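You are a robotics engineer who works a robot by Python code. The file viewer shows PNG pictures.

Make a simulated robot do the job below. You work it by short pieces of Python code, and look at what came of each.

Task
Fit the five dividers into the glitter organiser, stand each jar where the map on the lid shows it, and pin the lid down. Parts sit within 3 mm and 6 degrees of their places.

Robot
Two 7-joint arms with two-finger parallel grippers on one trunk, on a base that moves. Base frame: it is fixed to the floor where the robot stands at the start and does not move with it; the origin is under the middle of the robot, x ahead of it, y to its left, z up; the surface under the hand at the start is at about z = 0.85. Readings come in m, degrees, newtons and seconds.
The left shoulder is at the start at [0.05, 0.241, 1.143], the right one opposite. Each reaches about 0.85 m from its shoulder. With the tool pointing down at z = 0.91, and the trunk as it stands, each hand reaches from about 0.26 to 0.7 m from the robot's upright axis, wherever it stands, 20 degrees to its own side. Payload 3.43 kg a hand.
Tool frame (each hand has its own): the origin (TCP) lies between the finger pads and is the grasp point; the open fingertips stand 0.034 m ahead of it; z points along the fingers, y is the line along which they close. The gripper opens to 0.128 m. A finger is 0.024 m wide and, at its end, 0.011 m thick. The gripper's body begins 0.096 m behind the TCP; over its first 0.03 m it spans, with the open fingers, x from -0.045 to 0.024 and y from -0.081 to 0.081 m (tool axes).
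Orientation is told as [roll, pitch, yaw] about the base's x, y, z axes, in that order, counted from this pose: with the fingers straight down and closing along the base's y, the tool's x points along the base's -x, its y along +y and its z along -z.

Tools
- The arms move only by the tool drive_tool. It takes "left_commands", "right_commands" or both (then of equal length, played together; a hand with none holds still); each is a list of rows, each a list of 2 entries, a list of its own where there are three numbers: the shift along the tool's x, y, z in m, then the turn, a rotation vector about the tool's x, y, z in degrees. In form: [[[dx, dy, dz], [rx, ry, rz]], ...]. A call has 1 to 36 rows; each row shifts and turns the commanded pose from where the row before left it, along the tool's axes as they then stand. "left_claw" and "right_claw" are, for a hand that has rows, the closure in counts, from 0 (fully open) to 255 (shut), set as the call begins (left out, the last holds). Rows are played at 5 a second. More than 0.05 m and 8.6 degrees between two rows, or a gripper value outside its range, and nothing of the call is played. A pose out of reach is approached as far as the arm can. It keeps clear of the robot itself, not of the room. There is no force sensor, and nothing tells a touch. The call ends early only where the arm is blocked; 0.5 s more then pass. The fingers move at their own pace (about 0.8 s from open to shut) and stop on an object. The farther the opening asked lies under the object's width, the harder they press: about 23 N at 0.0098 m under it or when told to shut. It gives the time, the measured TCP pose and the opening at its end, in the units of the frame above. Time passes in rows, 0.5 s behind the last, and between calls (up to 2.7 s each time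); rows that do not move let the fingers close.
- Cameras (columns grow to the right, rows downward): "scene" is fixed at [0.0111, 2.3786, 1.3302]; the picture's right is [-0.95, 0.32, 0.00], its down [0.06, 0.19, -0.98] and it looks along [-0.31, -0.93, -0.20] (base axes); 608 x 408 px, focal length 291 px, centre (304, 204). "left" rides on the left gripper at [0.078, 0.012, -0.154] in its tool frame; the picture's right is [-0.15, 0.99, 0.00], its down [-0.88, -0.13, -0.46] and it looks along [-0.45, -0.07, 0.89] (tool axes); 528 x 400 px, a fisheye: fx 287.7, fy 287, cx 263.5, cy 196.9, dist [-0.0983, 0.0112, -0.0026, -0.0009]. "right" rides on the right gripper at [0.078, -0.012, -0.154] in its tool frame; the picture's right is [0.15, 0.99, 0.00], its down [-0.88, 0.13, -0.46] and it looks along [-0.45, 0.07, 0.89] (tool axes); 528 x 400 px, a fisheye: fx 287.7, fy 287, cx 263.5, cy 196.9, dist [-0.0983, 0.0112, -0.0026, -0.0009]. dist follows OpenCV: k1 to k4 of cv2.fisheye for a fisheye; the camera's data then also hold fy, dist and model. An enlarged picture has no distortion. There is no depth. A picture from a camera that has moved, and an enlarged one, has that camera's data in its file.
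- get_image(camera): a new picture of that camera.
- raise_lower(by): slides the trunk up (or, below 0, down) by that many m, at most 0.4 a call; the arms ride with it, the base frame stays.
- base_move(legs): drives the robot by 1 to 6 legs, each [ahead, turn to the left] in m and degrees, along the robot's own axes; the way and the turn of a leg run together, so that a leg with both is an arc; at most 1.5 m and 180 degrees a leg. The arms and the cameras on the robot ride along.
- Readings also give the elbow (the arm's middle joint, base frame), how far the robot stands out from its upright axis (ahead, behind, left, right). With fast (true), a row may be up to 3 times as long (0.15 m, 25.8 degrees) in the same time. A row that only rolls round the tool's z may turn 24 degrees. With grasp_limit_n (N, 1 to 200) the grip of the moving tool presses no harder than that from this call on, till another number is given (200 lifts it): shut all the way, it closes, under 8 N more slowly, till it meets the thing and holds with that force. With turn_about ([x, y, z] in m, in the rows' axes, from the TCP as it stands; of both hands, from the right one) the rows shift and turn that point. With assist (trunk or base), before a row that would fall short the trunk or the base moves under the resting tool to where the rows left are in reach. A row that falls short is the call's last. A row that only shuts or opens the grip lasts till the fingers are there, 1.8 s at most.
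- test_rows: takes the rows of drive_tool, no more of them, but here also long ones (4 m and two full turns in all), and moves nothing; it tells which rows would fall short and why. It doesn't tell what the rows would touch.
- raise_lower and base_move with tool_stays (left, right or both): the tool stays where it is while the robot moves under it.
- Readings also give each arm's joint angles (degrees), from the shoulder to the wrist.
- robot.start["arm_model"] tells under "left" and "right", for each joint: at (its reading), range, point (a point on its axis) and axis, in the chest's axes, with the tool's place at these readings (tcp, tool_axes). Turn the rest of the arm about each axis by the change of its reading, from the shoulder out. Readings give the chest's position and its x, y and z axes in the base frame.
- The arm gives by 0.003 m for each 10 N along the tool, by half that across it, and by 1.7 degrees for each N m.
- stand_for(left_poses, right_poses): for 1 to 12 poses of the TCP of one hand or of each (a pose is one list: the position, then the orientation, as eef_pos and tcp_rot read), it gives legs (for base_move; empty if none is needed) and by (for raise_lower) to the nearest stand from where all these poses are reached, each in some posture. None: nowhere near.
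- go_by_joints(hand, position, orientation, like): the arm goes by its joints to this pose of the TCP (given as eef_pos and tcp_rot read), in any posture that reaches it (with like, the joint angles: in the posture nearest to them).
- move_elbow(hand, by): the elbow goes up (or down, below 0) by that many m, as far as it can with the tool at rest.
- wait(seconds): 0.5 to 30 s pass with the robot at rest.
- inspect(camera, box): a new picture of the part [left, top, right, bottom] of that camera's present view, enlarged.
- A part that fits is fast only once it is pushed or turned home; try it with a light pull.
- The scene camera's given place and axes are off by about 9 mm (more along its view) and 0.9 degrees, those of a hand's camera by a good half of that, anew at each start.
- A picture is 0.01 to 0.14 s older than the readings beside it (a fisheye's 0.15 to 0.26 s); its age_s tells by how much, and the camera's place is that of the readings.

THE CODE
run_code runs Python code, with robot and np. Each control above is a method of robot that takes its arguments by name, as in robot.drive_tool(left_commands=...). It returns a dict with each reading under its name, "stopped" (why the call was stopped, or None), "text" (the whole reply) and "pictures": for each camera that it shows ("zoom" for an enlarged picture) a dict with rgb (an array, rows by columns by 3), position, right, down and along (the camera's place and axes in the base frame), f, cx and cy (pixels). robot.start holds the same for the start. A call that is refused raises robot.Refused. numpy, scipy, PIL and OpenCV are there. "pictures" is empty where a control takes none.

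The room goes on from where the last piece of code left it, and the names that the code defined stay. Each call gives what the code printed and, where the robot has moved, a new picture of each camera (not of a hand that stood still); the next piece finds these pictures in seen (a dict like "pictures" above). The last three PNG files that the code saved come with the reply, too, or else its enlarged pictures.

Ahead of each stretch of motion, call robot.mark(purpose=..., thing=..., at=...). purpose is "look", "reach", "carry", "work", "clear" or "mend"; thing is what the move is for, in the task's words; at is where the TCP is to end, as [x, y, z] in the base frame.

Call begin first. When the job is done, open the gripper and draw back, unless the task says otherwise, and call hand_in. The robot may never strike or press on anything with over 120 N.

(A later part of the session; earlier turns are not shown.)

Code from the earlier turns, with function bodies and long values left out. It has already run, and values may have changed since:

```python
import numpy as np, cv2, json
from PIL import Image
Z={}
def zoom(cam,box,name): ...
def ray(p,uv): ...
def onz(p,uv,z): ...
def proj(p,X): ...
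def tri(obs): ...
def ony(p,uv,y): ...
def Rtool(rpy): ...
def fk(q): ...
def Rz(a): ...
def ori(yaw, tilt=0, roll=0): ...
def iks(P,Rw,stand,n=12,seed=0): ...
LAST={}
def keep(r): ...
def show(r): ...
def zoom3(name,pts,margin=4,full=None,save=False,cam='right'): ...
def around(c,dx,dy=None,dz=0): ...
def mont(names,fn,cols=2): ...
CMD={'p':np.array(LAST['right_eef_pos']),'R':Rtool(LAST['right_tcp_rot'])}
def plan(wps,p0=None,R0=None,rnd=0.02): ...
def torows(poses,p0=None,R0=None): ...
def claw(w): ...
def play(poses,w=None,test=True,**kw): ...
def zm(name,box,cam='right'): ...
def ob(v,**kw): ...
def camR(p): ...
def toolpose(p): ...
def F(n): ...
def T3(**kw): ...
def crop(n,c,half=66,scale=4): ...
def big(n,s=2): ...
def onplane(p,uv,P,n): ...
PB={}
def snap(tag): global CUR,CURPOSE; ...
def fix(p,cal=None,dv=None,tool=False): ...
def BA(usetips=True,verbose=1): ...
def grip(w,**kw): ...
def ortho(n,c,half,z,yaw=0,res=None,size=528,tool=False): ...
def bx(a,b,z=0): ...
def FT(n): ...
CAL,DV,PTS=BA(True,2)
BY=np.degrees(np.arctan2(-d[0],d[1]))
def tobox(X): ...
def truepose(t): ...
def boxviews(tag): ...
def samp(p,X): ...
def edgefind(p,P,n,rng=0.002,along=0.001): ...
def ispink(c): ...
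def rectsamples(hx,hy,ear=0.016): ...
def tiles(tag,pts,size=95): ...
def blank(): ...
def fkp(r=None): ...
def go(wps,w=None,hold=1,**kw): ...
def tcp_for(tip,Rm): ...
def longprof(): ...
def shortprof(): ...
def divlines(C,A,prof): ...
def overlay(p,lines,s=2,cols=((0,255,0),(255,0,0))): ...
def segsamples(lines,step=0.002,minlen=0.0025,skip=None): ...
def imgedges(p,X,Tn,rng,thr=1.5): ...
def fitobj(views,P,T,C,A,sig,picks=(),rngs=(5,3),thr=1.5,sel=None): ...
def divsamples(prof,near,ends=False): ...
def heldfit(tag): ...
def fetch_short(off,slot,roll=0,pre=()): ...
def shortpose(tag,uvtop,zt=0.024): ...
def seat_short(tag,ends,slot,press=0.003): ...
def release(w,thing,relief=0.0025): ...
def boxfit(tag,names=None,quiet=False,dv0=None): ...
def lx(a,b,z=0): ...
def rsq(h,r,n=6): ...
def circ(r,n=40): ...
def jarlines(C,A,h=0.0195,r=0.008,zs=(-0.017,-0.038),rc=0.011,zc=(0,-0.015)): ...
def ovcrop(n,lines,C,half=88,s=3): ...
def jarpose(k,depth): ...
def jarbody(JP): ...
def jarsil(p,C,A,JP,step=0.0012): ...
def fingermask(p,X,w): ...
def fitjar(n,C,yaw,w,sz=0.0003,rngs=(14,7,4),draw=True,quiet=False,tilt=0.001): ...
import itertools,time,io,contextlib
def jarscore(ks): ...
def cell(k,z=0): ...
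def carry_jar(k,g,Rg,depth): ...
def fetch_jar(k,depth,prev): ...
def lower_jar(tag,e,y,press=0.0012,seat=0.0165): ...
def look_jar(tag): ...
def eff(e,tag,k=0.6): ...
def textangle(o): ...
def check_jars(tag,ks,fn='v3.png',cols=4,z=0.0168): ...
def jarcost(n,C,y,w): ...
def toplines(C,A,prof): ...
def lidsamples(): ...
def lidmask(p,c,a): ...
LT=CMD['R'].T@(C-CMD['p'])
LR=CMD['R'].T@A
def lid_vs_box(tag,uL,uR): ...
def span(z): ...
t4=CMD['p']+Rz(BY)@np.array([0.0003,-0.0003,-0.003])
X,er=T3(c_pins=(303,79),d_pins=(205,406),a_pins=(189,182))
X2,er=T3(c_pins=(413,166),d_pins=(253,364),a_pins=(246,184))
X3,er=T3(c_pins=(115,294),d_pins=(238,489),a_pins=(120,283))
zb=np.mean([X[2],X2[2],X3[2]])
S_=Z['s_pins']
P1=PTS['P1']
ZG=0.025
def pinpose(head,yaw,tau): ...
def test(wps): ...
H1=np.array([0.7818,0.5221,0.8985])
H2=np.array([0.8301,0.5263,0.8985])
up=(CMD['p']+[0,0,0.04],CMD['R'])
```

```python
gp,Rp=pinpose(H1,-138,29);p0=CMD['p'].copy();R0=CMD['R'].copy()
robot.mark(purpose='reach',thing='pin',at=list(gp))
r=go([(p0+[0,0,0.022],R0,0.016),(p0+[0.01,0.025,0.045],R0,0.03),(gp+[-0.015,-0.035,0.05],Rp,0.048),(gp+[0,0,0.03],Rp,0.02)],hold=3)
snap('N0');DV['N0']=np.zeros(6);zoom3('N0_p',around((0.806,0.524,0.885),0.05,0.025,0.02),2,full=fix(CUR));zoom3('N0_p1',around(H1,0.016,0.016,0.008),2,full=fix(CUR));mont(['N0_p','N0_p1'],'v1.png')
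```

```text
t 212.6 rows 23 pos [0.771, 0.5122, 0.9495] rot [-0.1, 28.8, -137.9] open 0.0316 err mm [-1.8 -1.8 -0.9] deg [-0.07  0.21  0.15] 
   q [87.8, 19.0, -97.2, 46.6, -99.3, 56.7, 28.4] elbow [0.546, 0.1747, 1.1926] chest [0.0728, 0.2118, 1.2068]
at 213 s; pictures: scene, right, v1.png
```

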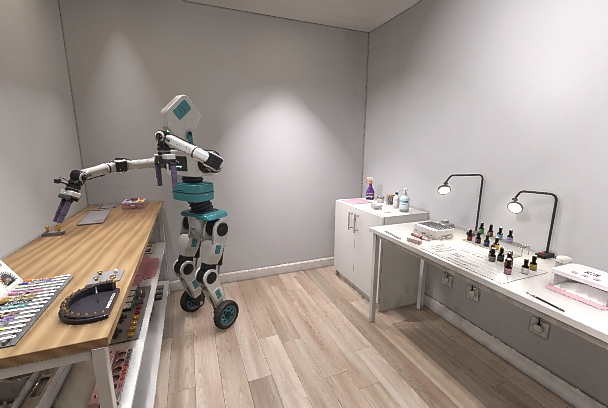

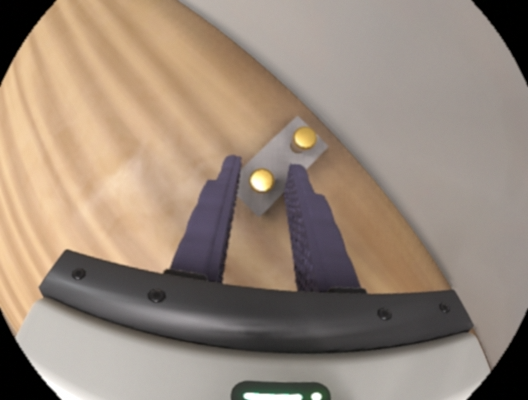

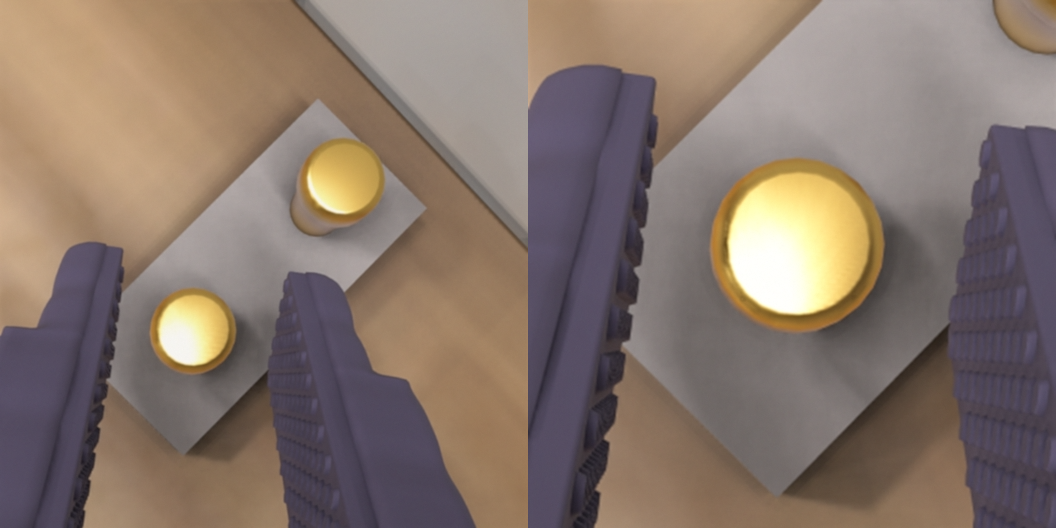

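```python
pp=F('N0_p');print('P1',onz(F('N0_p1'),(270,245),0.8985),'P2',onz(pp,(345,176),0.904))
for z in(0.868,0.870,0.872):
    a,b,c=[onz(pp,uv,z) for uv in[(319,99),(426,208),(185,455)]];print(z,'short %.1f long %.1f'%(np.linalg.norm(a-b)*1000,np.linalg.norm(b-c)*1000),a,b,c)
print('ref short %.1f long %.1f'%(np.linalg.norm(X-X2)*1000,np.linalg.norm(X-X3)*1000))
print('dia',np.linalg.norm(onz(F('N0_p1'),(183,245),0.8985)-onz(F('N0_p1'),(357,245),0.8985)),'wall',onz(pp,(296,2),0.851),onz(pp,(526,250),0.851))
```

```text
P1 [0.7845 0.5236 0.8985] P2 [0.8326 0.5277 0.904 ]
0.868 short 40.1 long 90.8 [0.8528 0.5491 0.868 ] [0.8558 0.5091 0.868 ] [0.7654 0.5014 0.868 ]
0.87 short 39.8 long 90.1 [0.852  0.5488 0.87  ] [0.8551 0.5091 0.87  ] [0.7653 0.5015 0.87  ]
0.872 short 39.5 long 89.3 [0.8513 0.5486 0.872 ] [0.8543 0.5092 0.872 ] [0.7653 0.5017 0.872 ]
ref short 39.6 long 89.7
dia 0.0194926786580655 wall [0.872  0.5761 0.851 ] [0.8766 0.4809 0.851 ]
at 213 s; pictures: none, as the robot has not moved
```

```python
H1c=np.array([0.7845,0.5236,0.8985]);gp,Rp=pinpose(H1c,-138,29)
r=go([(gp+[0,0,0.016],Rp,0.012),(gp,Rp,0.008)],hold=2)
def headfit(n,C0,r=0.0097):
    """centre of the pin's head from its outline, at a known height"""
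    p=F(n);d=p['position']-C0;d/=np.linalg.norm(d)
    t=np.linspace(0,2*np.pi,73)[:-1];P=np.c_[r*np.cos(t),r*np.sin(t),np.zeros(72)];P[:,2]=np.where(P[:,:2]@d[:2]>0,-0.003,0.003)
    T=np.c_[-np.sin(t),np.cos(t),np.zeros(72)]
    C,A=fitobj([p],P,T,np.array(C0),np.eye(3),[.003,.003,1e-5,1e-4,1e-4,1e-4],rngs=(12,6,4),thr=2,sel=lambda p,c,a:fingermask(p,c+P,LAST['right_opening']))
    im=p['rgb'].copy()
    for u in proj(p,C+P): cv2.circle(im,(int(u[0]*8-4),int(u[1]*8-4)),8,(0,255,0),-1,cv2.LINE_AA,3)
    return C,im
snap('N1');DV['N1']=np.zeros(6);zoom3('N1_p',around(H1c,0.018,0.018,0.008),2,full=fix(CUR));C,im=headfit('N1_p',H1c);print(C,'in tool',Rp.T@(C-gp)*1000);mont([im],'v1.png',1)
```

```text
t 214.1 rows 7 pos [0.7745, 0.5165, 0.92] rot [-0.1, 28.8, -137.9] open 0.0316 err mm [-1.   1.  -0.4] deg [-0.07  0.21  0.15] 
   q [84.6, 16.9, -97.3, 42.4, -99.6, 53.7, 26.7] elbow [0.5397, 0.1841, 1.1748] chest [0.0728, 0.2118, 1.2068]
fit n 31 inl 16 rms px 0.58 d mm [ 1.08  0.15 -0.  ] +- [0.05 0.05 0.01] deg [ 0.  0. -0.]
[0.7856 0.5237 0.8985] in tool [ 0.7898  0.6135 25.4378]
at 214 s; pictures: scene, right, v1.png
```

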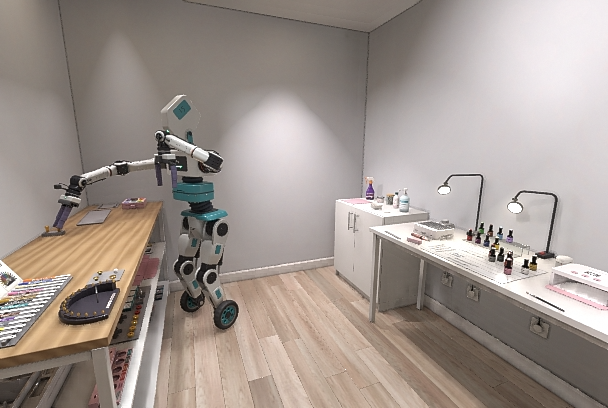

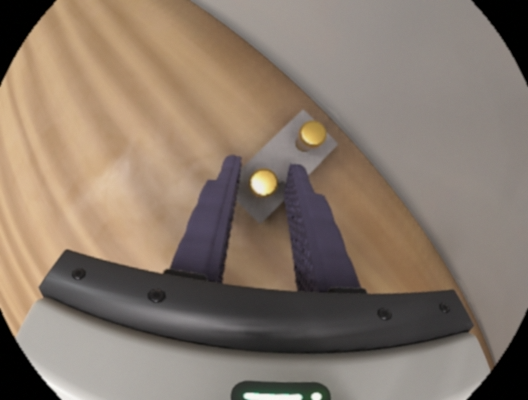

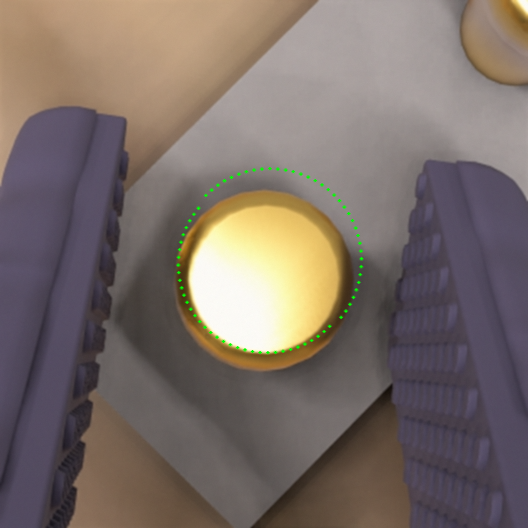

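```python
C=onz(F('N1_p'),(265,280.5),0.8985);PTOOL=Rp.T@(C-gp);print('in tool',PTOOL*1000)
if abs(PTOOL[1])<0.0008:
    r=grip(0)
    snap('N2');DV['N2']=np.zeros(6);zm('N2_p',[235,150,295,215])
    Rf=ori(-270+BY,-29);hole=bx(0,-0.1065,0.004)
    robot.mark(purpose='carry',thing='pin',at=list(hole+[0,0,0.0285]-Rf[:,2]*ZG))
    r=go([(gp+[0,0,0.022],Rp,0.006),(gp+[0,0,0.035],Rp,0.012)],hold=2)
    snap('N3');DV['N3']=np.zeros(6);zm('N3_p',[235,150,295,215]);mont(['N2_p','N3_p'],'v1.png')
    S_=robot.inspect(camera='scene',box=[35,205,75,240])['pictures']['zoom'];Image.fromarray(S_['rgb']).save('v2.png')
```

```text
in tool [-0.9978  0.4521 24.4469]
t 214.9 rows 1 pos [0.7746, 0.5165, 0.9201] rot [-0.1, 28.8, -137.9] open 0.0174 err mm [-0.9  1.  -0.3] deg [-0.07  0.21  0.15] 
   q [84.6, 16.9, -97.3, 42.4, -99.6, 53.7, 26.7] elbow [0.5397, 0.1841, 1.1748] chest [0.0728, 0.2118, 1.2068]
t 216.6 rows 8 pos [0.7752, 0.5161, 0.9543] rot [-0.1, 28.8, -137.9] open 0.0174 err mm [-0.3  0.6 -1.1] deg [-0.07  0.21  0.15] 
   q [87.9, 18.2, -96.6, 44.8, -98.9, 57.1, 27.0] elbow [0.5433, 0.1775, 1.1959] chest [0.0728, 0.2118, 1.2068]
at 217 s; pictures: scene, right, v1.png, v2.png
```

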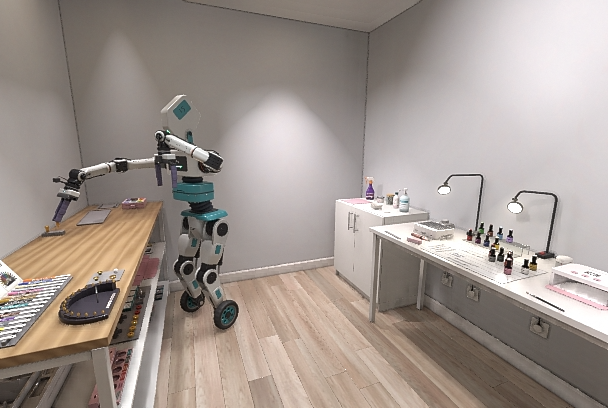

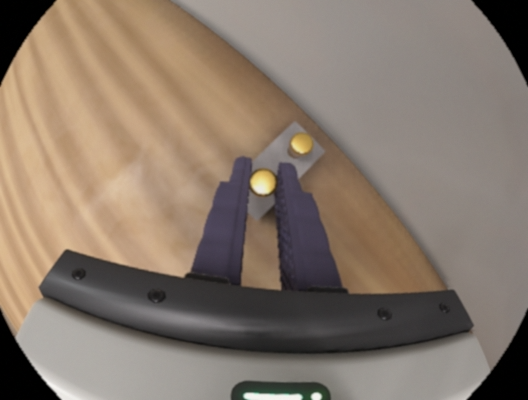

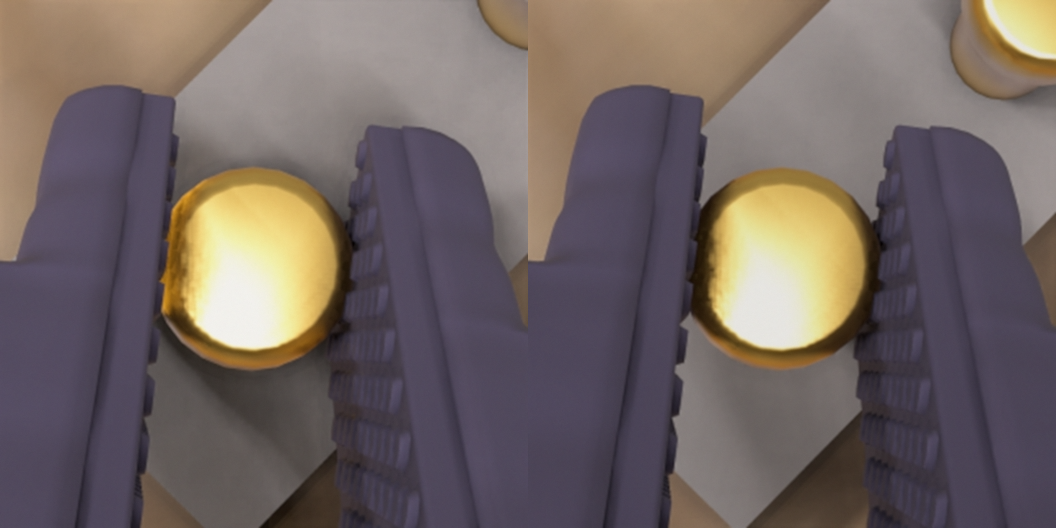

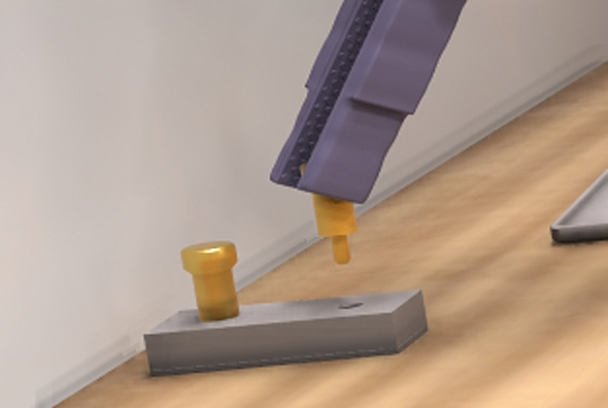

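```python
C=onz(F('N3_p'),(253,268),gp[2]+0.035+(Rp@PTOOL)[2]);PTOOL=Rp.T@(C-CMD['p']);print(PTOOL*1000)
def at_head(h,Rm): return (np.array(h)-Rm@PTOOL,Rm)
hh=hole+[0,0,0.0285+0.0145+0.006];h0=CMD['p']+Rp@PTOOL
r=go([at_head(h0+[-0.012,-0.03,0.035],ori(-142,-29))+(0.035,),at_head([0.66,0.12,0.978],ori(-205,-29))+(0.048,),at_head([hh[0],hh[1]+0.03,0.975],Rf)+(0.045,),at_head(hh+[0,0,0.03],Rf)+(0.025,),at_head(hh,Rf)+(0.011,)],hold=3)
snap('N4');DV['N4']=np.zeros(6);zm('N4_p',[225,140,305,220]);Image.fromarray(big('N4_p')).save('v1.png')
```

```text
[-0.8708 -0.0742 24.5173]
t 221.9 rows 26 pos [0.5649, -0.2692, 0.9528] rot [0.1, 29.0, 93.4] open 0.0174 err mm [-0.4  0.9 -1.8] deg [-0.01  0.09 -0.1 ] 
   q [87.7, 128.2, -98.9, 113.8, -120.1, 90.6, 113.0] elbow [0.2797, -0.2572, 1.2116] chest [0.0734, 0.2114, 1.2104]
at 222 s; pictures: scene, right, v1.png
```

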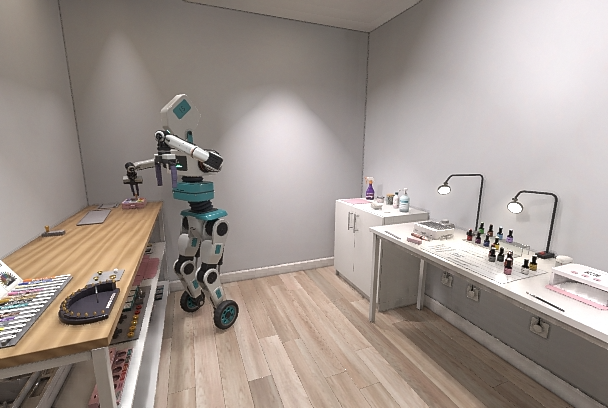

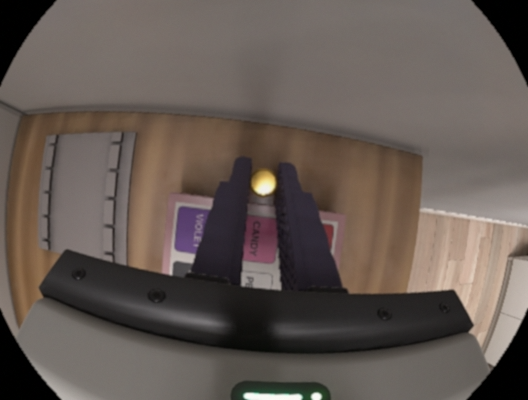

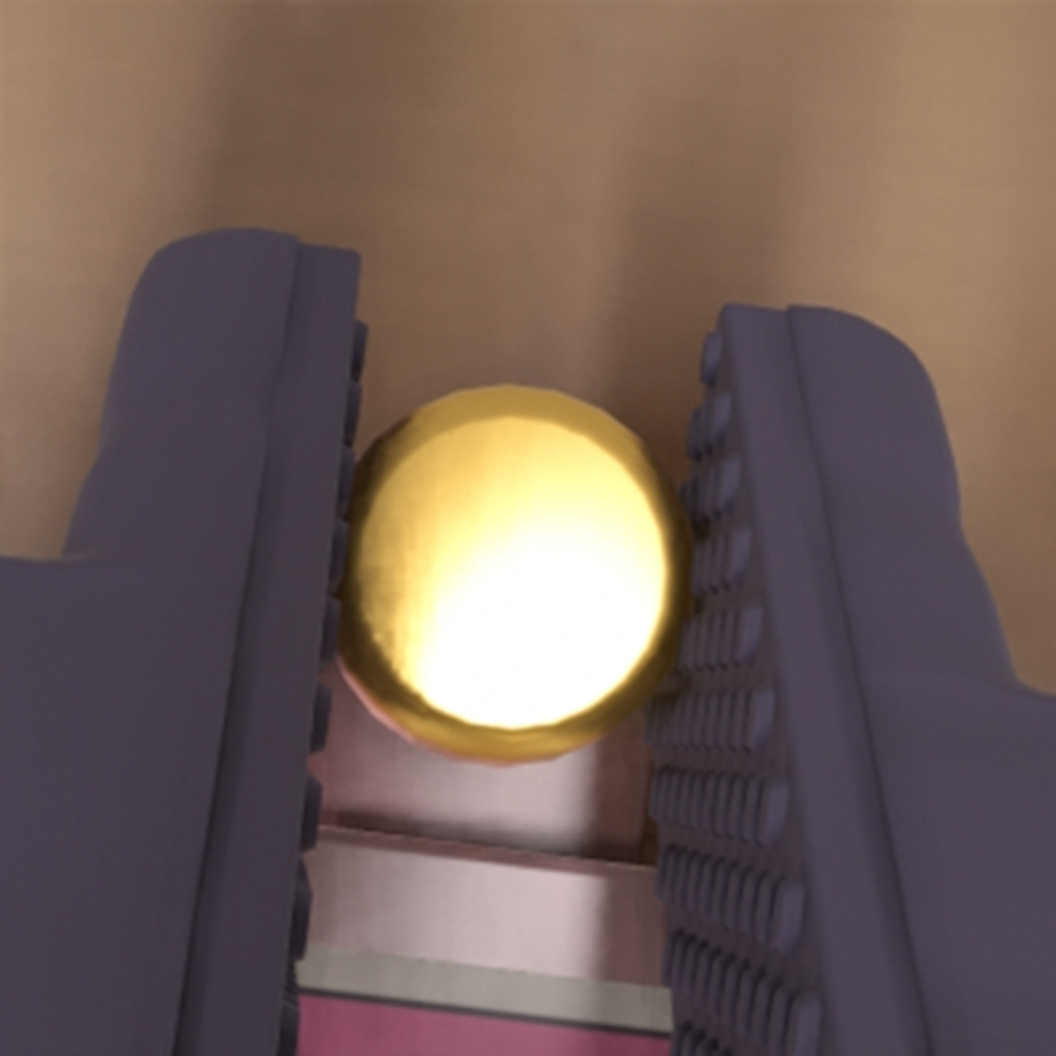

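```python
p_,R__=truepose('K1');Ck=CMDK=None
Ck=PB['K1'][0]+PB['K1'][1]@LT;Ak=PB['K1'][1]@LR
# label rectangle in the lid's frame, from the view with the lid on the table
for sg,ax,nom in[(1,0,0.0635),(-1,0,0.0635),(1,1,0.0855),(-1,1,0.0855)]:
    v=[]
    for n in [k for k in Z if k.startswith('K1l_t')]:
        for b in np.arange(-0.055,0.056,0.005):
            q=np.zeros(3);q[ax]=sg*nom;q[1-ax]=b;nn=np.zeros(3);nn[ax]=sg
            if not fingermask(F(n),[Ck+Ak@q],0.0113)[0]: continue
            e=edgefind(F(n),Ck+Ak@(q+nn*0.0015),Ak@nn,0.002)
            if e and e[1]>1: v.append(nom+0.0015+e[0])
    print(ax,sg,len(v),np.round(np.percentile(v,[25,50,75])*1000,2) if v else None)
zm('N4_L',[155,180,235,270]);zm('N4_R',[290,195,365,280]);zm('N4_M',[225,190,305,285]);mont(['N4_L','N4_M','N4_R'],'v1.png',3)
```

```text
0 1 29 [64.46 64.47 64.48]
0 -1 5 [64.95 64.99 64.99]
1 1 32 [86.69 86.71 86.73]
1 -1 28 [86.74 86.74 86.83]
at 222 s; pictures: v1.png
```

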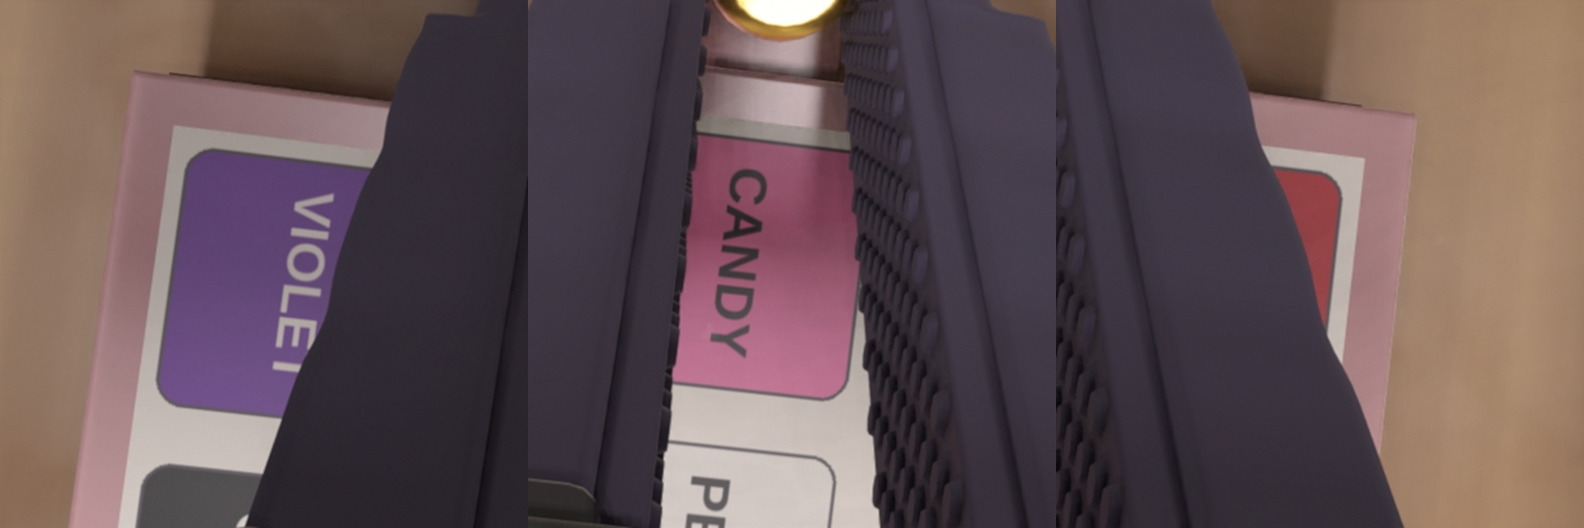

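```python
RLab=np.array([[.0647,.0867,0],[-.0647,.0867,0],[-.0647,-.0867,0],[.0647,-.0867,0],[.0647,.0867,0]])
PLab,TLab=segsamples([RLab],0.002,0.001,lambda x,t:abs(x[0])>0.0635 and abs(x[1])>0.0855)
LID0=bx(-0.0004,0.0004,0.0226)
def railmask(p,X):
    uv=proj(fix(Z[p['pose']+'_full']),X);return uv[:,1]<268
def lidfit(tag,names,sg,picks):
    vs=[F(n) for n in names]
    pk=[(F(n),x,uv) for n,x,uv in picks]
    C,A=fitobj(vs,PLab,TLab,LID0,Rz(BY),[.003,.003,.003,.001,.001,.005],pk,rngs=(5,3),thr=2,sel=lambda p,c,a:fingermask(p,c+PLab@a.T,LAST['right_opening'])&railmask(p,c+PLab@a.T))
    mont([overlay(v,[C+RLab@A.T],1) for v in vs],'v1.png',len(vs))
    return C+A@[0.0002,sg*0.1065-0.0002,-0.0186],A      # hole's mouth in the commanded frame of this view
Hm_,A=lidfit('N4',['N4_L','N4_M','N4_R'],-1,[('N4_L',(.0647,-.0867,0),(173,126)),('N4_R',(-.0647,-.0867,0),(309,158))])
head=CMD['p']+Rf@PTOOL;print('head seen',(onz(F('N4_p'),(256,287.5),head[2])-head)*1000)
print('head - hole, box axes mm',Rz(BY).T@(head-Hm_)*1000,' dv',(hole-Hm_)*1000)
```

```text
fit n 54 inl 54 rms px 0.11 d mm [-0.7   0.41  0.22] +- [0.04 0.02 0.1 ] deg [ 0.01 -0.    0.17]
head seen [-0.3151  0.1323  0.    ]
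head - hole, box axes mm [ 0.5848 -0.6153 48.7898]  dv [ 0.6208 -0.5789 -0.2102]
at 222 s; pictures: v1.png
```

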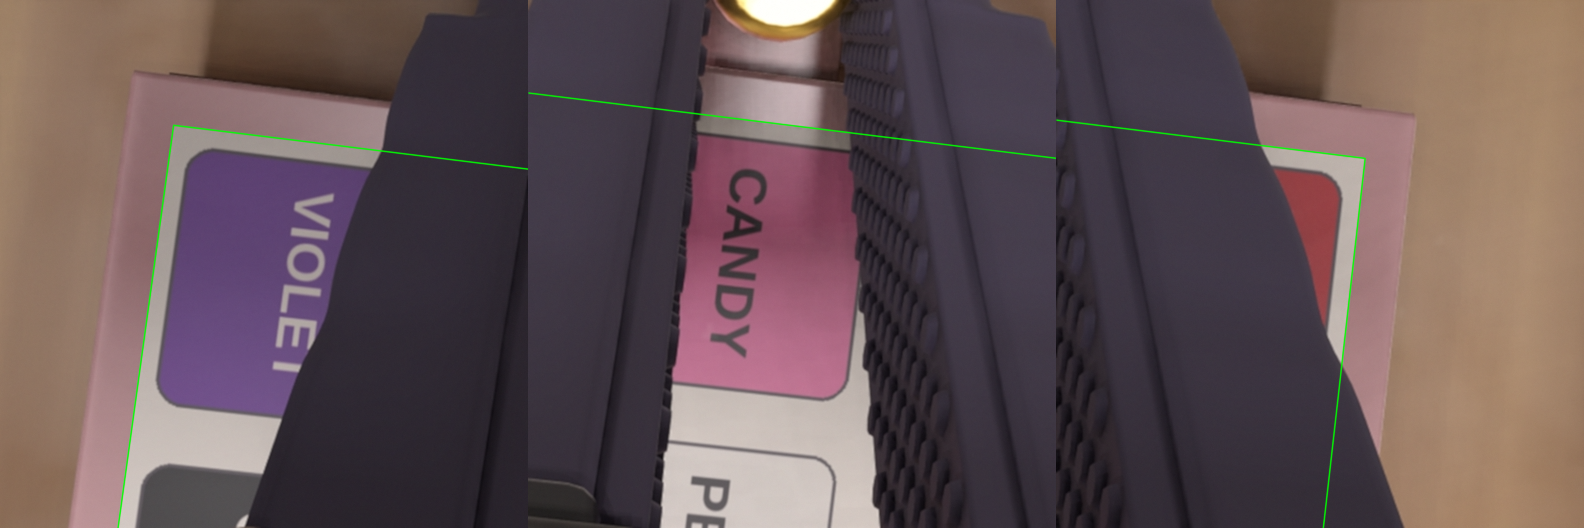

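```python
t2=CMD['p']+Rz(BY)@np.array([-0.0004,0.00055,0])
r=go([(t2-[0,0,0.003],Rf,0.004),(t2-[0,0,0.0135],Rf,0.0035)],hold=2)
def pincheck(tag,sg,Rm,dz0=0):
    global LID0
    snap(tag);DV[tag]=np.array([0,0,dz0,0,0,0.]);zm(tag+'_p',[225,140,305,220]);zm(tag+'_L',[145,180,230,275]);zm(tag+'_R',[290,195,375,285]);zm(tag+'_M',[225,190,305,285])
    best=None
    for dz in(0,0.003,0.006):
        with contextlib.redirect_stdout(io.StringIO()) as o:
            vs=[F(tag+s) for s in('_L','_M','_R')]
            C,A=fitobj(vs,PLab,TLab,LID0-[0,0,dz],Rz(BY),[.003,.003,.005,.001,.001,.005],rngs=(14,6,3),thr=2,sel=lambda p,c,a:fingermask(p,c+PLab@a.T,LAST['right_opening'])&railmask(p,c+PLab@a.T))
        inl=int(o.getvalue().split('inl ')[1].split()[0])
        if best is None or inl>best[0]: best=(inl,C,A,o.getvalue().strip())
    _,C,A,txt=best;print(txt);Hh=C+A@[0.0002,sg*0.1065-0.0002,-0.0186];head=CMD['p']+[0,0,dz0]+Rm@PTOOL
    print('head - hole mm',np.round(Rz(BY).T@(head-Hh)*1000,2),' give mm',np.round((bx(0,sg*0.1065,0.004)-Hh+[0,0,dz0])*1000,2))
    mont([Z[tag+'_p']['rgb']]+[overlay(v,[C+RLab@A.T],1) for v in (vs[0],vs[2])],'v1.png',3)
    return Rz(BY).T@(head-Hh)
pincheck('N5',-1,Rf)
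```

```text
t 223.4 rows 7 pos [0.5645, -0.2689, 0.9417] rot [0.0, 29.1, 93.4] open 0.0174 err mm [-0.4  0.7  0.6] deg [-0.1  -0.01 -0.05] 
   q [88.1, 127.9, -101.1, 113.7, -121.1, 89.3, 114.0] elbow [0.2808, -0.2569, 1.2102] chest [0.0719, 0.2111, 1.209]
fit n 58 inl 58 rms px 0.14 d mm [-0.6   0.53 -0.8 ] +- [0.04 0.02 0.1 ] deg [ 0.01 -0.    0.19]
head - hole mm [ 0.04 -0.19 36.32]  give mm [ 0.49 -0.71  0.82]
at 223 s; pictures: scene, right, v1.png
```

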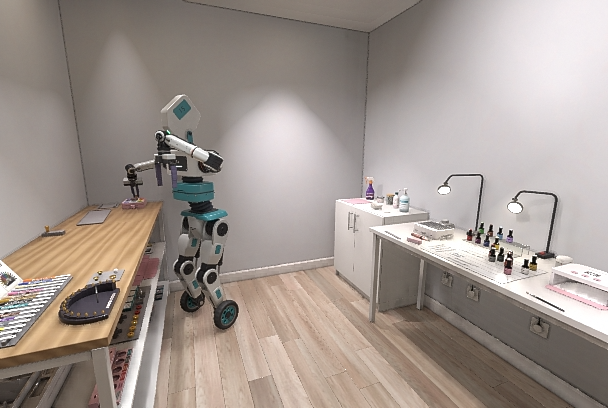

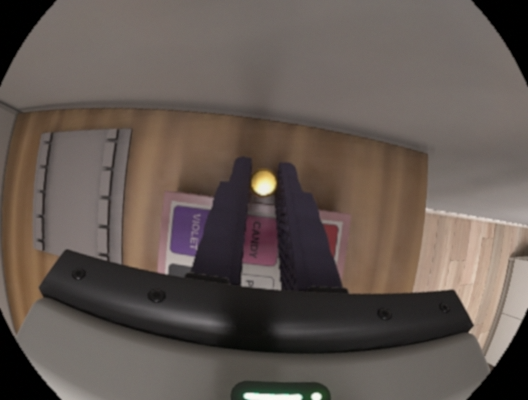

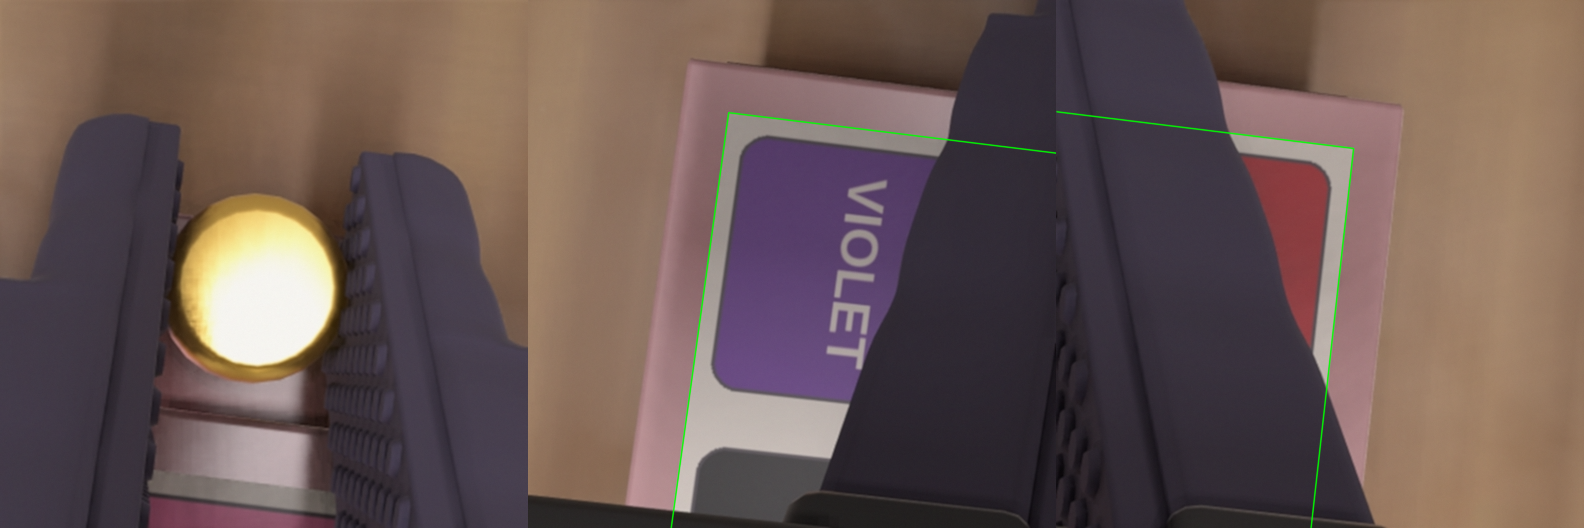

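```python
t3=CMD['p']+[0,0,-0.0078-0.0008-0.0045]
robot.mark(purpose='work',thing='pin',at=list(t3))
r=go([(t3,Rf,0.003)],hold=2)
pincheck('N6',-1,Rf,0.004)
```

```text
t 225.1 rows 8 pos [0.5653, -0.2687, 0.9311] rot [-0.4, 29.6, 93.3] open 0.0174 err mm [0.4 0.9 3.1] deg [-0.58 -0.38  0.04] 
   q [87.8, 127.3, -103.0, 113.3, -122.2, 87.8, 115.3] elbow [0.2813, -0.2565, 1.2086] chest [0.0717, 0.2123, 1.2082]
fit n 59 inl 59 rms px 0.27 d mm [-0.77  0.56 -0.59] +- [0.04 0.02 0.12] deg [ 0.03 -0.    0.2 ]
head - hole mm [ 0.21 -0.22 27.05]  give mm [ 0.65 -0.73  4.65]
at 225 s; pictures: scene, right, v1.png
```

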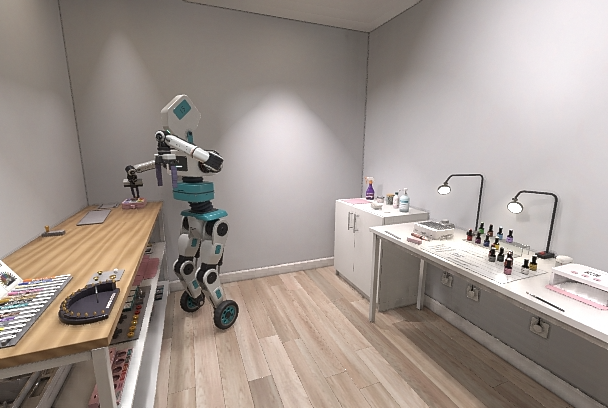

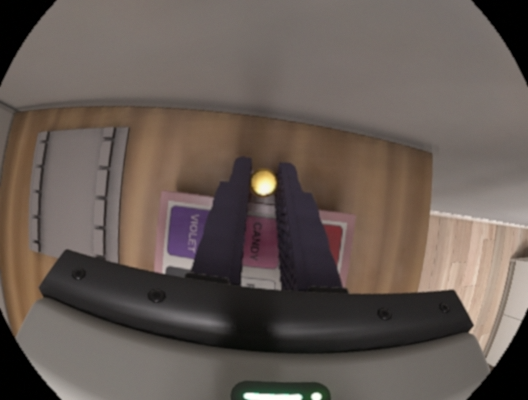

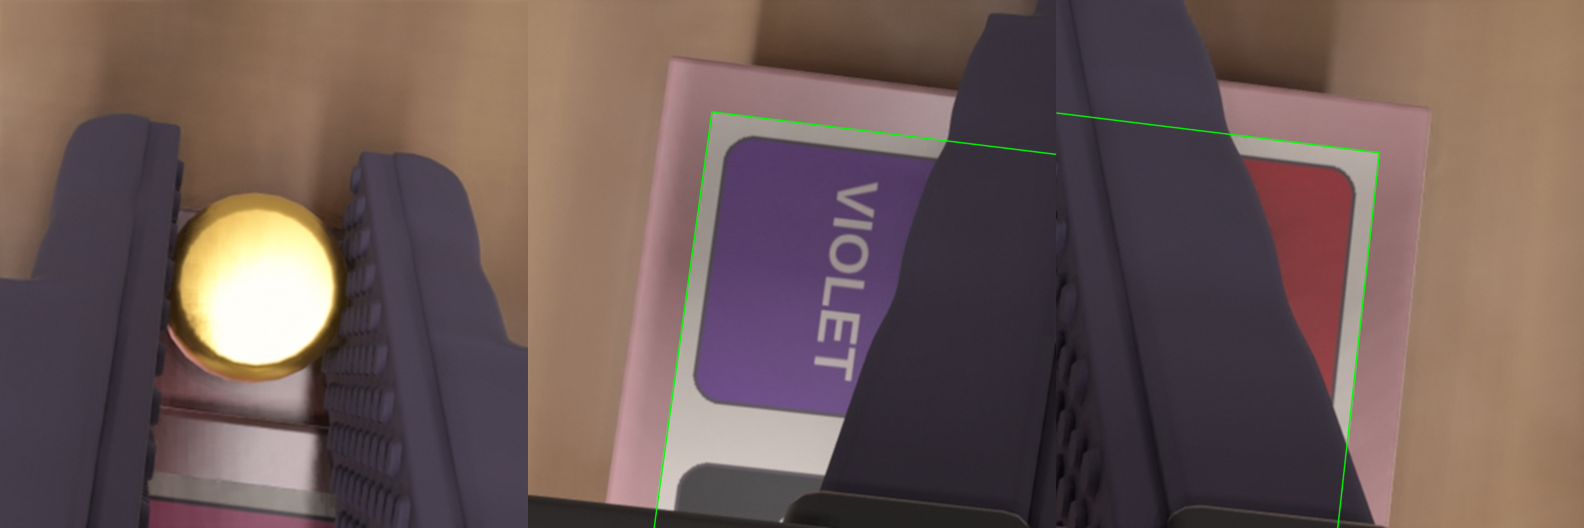

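```python
r=go([(t3+[0,0,0.0068],Rf,0.003)],hold=3)
pincheck('N7',-1,Rf,-0.001)
```

```text
t 226.6 rows 7 pos [0.5642, -0.2705, 0.9323] rot [-0.2, 28.9, 93.3] open 0.0174 err mm [-0.7 -0.9 -2.5] deg [ 0.11 -0.17 -0.06] 
   q [87.7, 127.6, -102.4, 113.2, -121.4, 87.7, 114.6] elbow [0.2832, -0.2571, 1.2104] chest [0.0727, 0.2116, 1.2072]
fit n 57 inl 56 rms px 0.09 d mm [ 0.35  0.86 -3.23] +- [0.04 0.02 0.09] deg [ 0.   -0.    0.11]
head - hole mm [-0.75 -0.51 31.44]  give mm [-0.29 -1.08  2.24]
at 227 s; pictures: scene, v1.png
```

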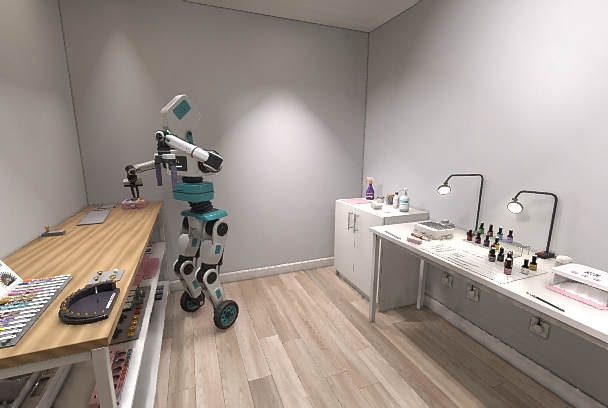

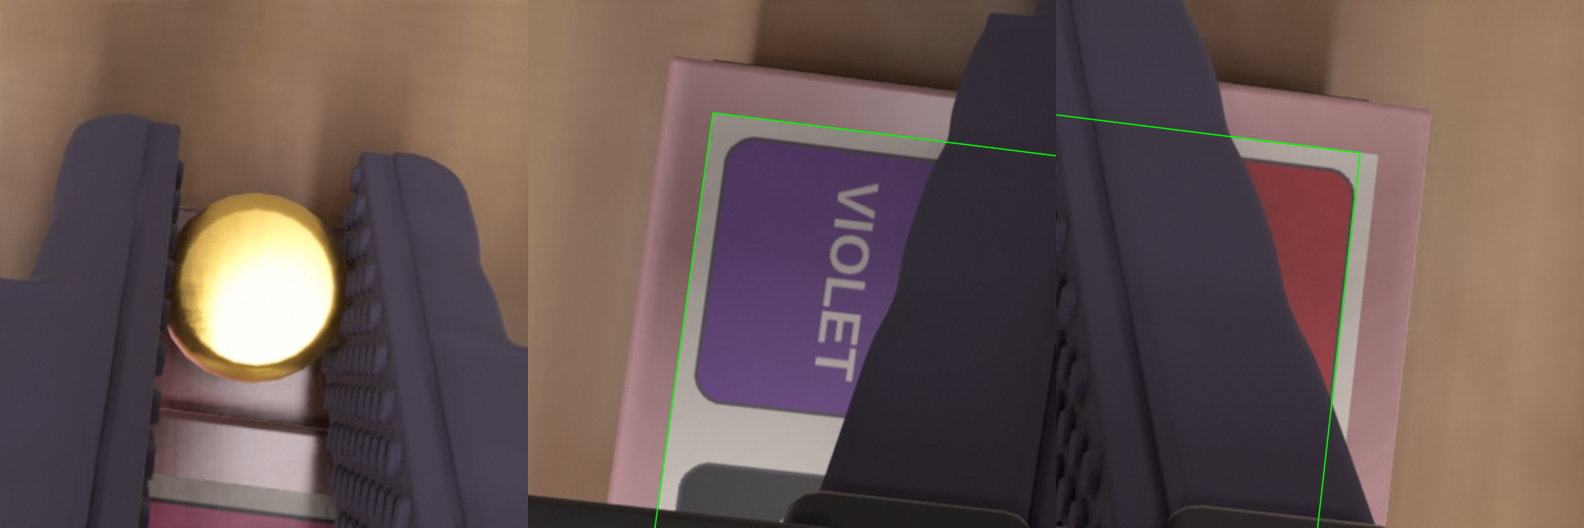

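```python
def lidpose(tag,uL,uR,sg=-1):
    with contextlib.redirect_stdout(io.StringIO()) as o:
        Hh,A=lidfit(tag,[tag+'_L',tag+'_M',tag+'_R'],sg,[(tag+'_L',(-sg*.0647,sg*.0867,0),uL),(tag+'_R',(sg*.0647,sg*.0867,0),uR)])
    head=PB[tag][0]+DV[tag][:3]+PB[tag][1]@PTOOL
    print(tag,o.getvalue().split(' d mm')[0],'head - hole',np.round(Rz(BY).T@(head-Hh)*1000,2),'cmd z %.4f'%PB[tag][0][2])
lidpose('N5',(200,113),(298,148));lidpose('N6',(183,112),(323,152));lidpose('N7',(185,113),(322,155))
def shift(a,b,c,z,half=0.05):
    A_=cv2.cvtColor(ortho(a+'_full',c,half,z,size=400),cv2.COLOR_RGB2GRAY).astype(np.float32);B_=cv2.cvtColor(ortho(b+'_full',c,half,z,size=400),cv2.COLOR_RGB2GRAY).astype(np.float32)
    M=np.eye(2,3,dtype=np.float32);cc,M=cv2.findTransformECC(A_,B_,M,cv2.MOTION_TRANSLATION,(3,100,1e-6));return np.round(-M[::-1,2]*2*half/400*1000,2)
for t in('N5','N6','N7'): DV[t]=np.zeros(6)
for t in('N5','N6','N7'): print(t,'rack seems shifted (x,y) mm',shift('N4',t,(0.765,-0.27),0.857,0.06))
print(F('N7_full')['position'])
```

```text
N5 fit n 58 inl 58 rms px 0.14 head - hole [ 0.04 -0.19 36.32] cmd z 0.9411
N6 fit n 59 inl 59 rms px 0.27 head - hole [ 0.21 -0.22 27.05] cmd z 0.9280
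N7 fit n 60 inl 60 rms px 0.12 head - hole [ 0.3  -0.44 27.49] cmd z 0.9348
N5 rack seems shifted (x,y) mm [-0.88  0.33]
N6 rack seems shifted (x,y) mm [-4.83  0.87]
N7 rack seems shifted (x,y) mm [0.83 0.18]
[ 0.5759 -0.2629  1.1021]
at 227 s; pictures: v1.png
```

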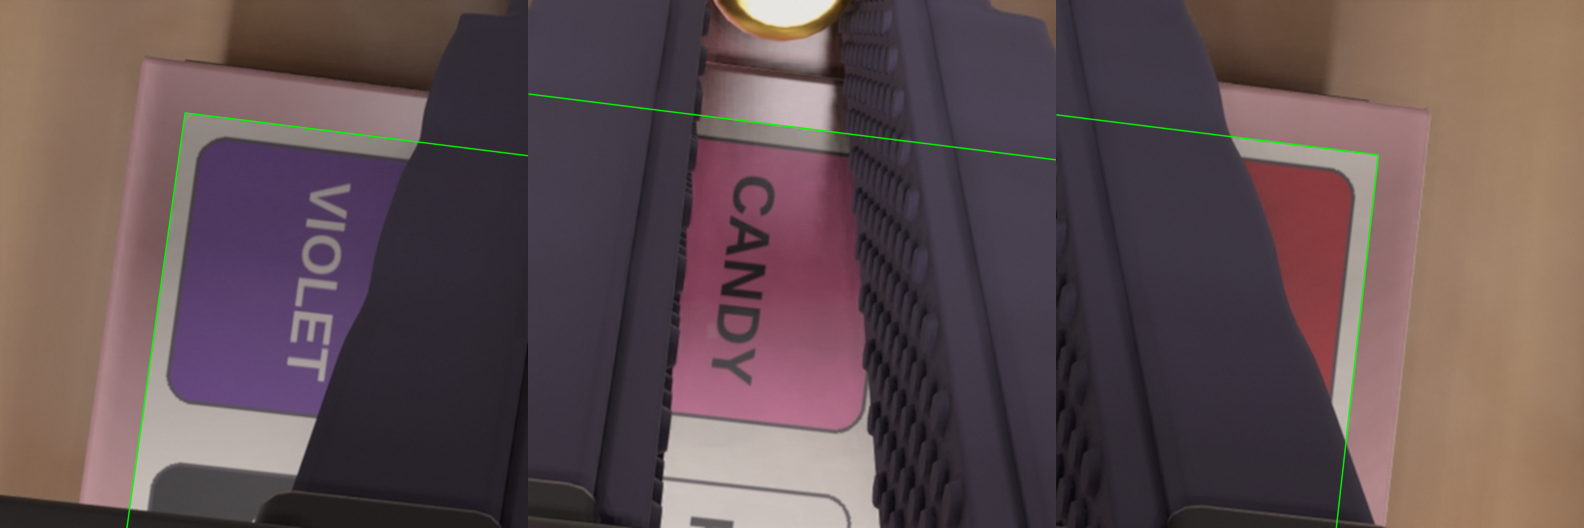

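```python
r=go([(t3+[0,0,0.0088],Rf,0.003)],hold=3)
def pinshots(tag):
    snap(tag);DV[tag]=np.zeros(6);zm(tag+'_p',[225,140,305,220]);zm(tag+'_L',[145,180,230,275]);zm(tag+'_R',[290,195,375,285]);zm(tag+'_M',[225,190,305,285])
pinshots('N8');print('rack',shift('N4','N8',(0.765,-0.27),0.857,0.06));mont(['N8_p','N8_L','N8_R'],'v2.png',3)
```

```text
t 227.7 rows 5 pos [0.5645, -0.2695, 0.9339] rot [-0.1, 29.1, 93.3] open 0.0174 err mm [-0.4  0.1 -2.9] deg [-0.09 -0.09 -0.11] 
   q [87.6, 127.7, -102.1, 113.5, -121.3, 88.1, 114.7] elbow [0.2839, -0.2559, 1.2121] chest [0.0728, 0.2114, 1.2072]
rack [1.33 0.24]
at 228 s; pictures: scene, v2.png
```

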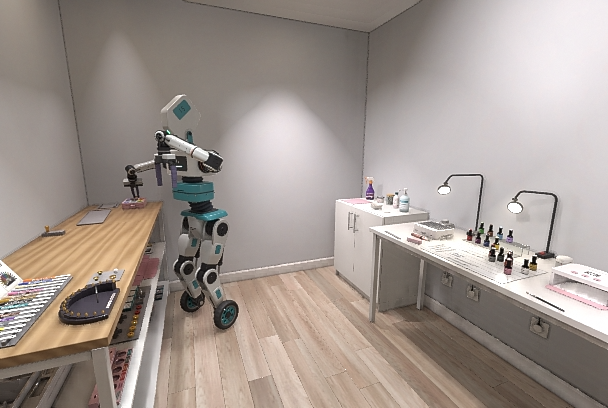

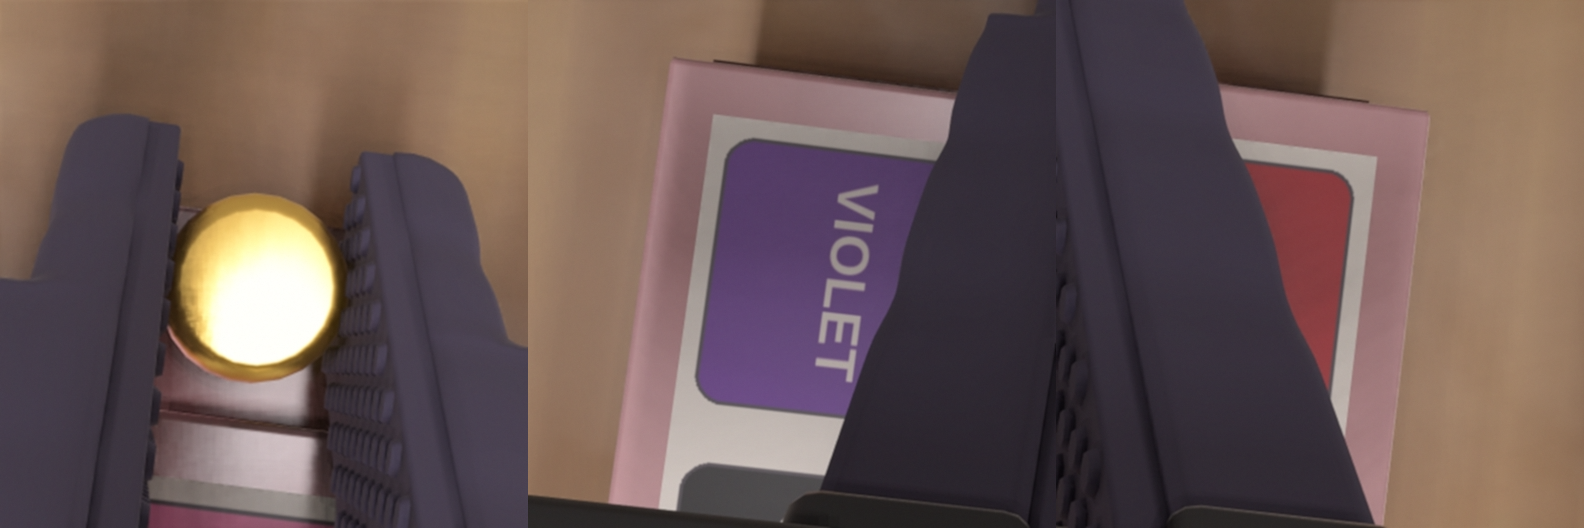

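```python
lidpose('N8',(186,114),(321,156))
r=go([(t3+[0,0,0.0035],Rf,0.003)],hold=2)
pinshots('N9');print('rack',shift('N4','N9',(0.765,-0.27),0.857,0.06));lidpose('N9',(184,112),(323,153))
mont(['N9_p','N9_L','N9_R'],'v2.png',3)
```

```text
N8 fit n 60 inl 60 rms px 0.13 head - hole [ 0.3  -0.65 27.83] cmd z 0.9368
t 228.8 rows 5 pos [0.5645, -0.269, 0.9323] rot [-0.3, 29.3, 93.2] open 0.0174 err mm [-0.4  0.6  0.8] deg [-0.28 -0.28 -0.11] 
   q [87.5, 127.4, -102.6, 113.5, -121.8, 87.7, 115.4] elbow [0.2858, -0.2566, 1.2137] chest [0.0722, 0.2118, 1.2073]
rack [-1.38  0.59]
N9 fit n 60 inl 60 rms px 0.20 head - hole [ 0.3  -0.08 27.21] cmd z 0.9315
at 229 s; pictures: scene, v1.png, v2.png
```

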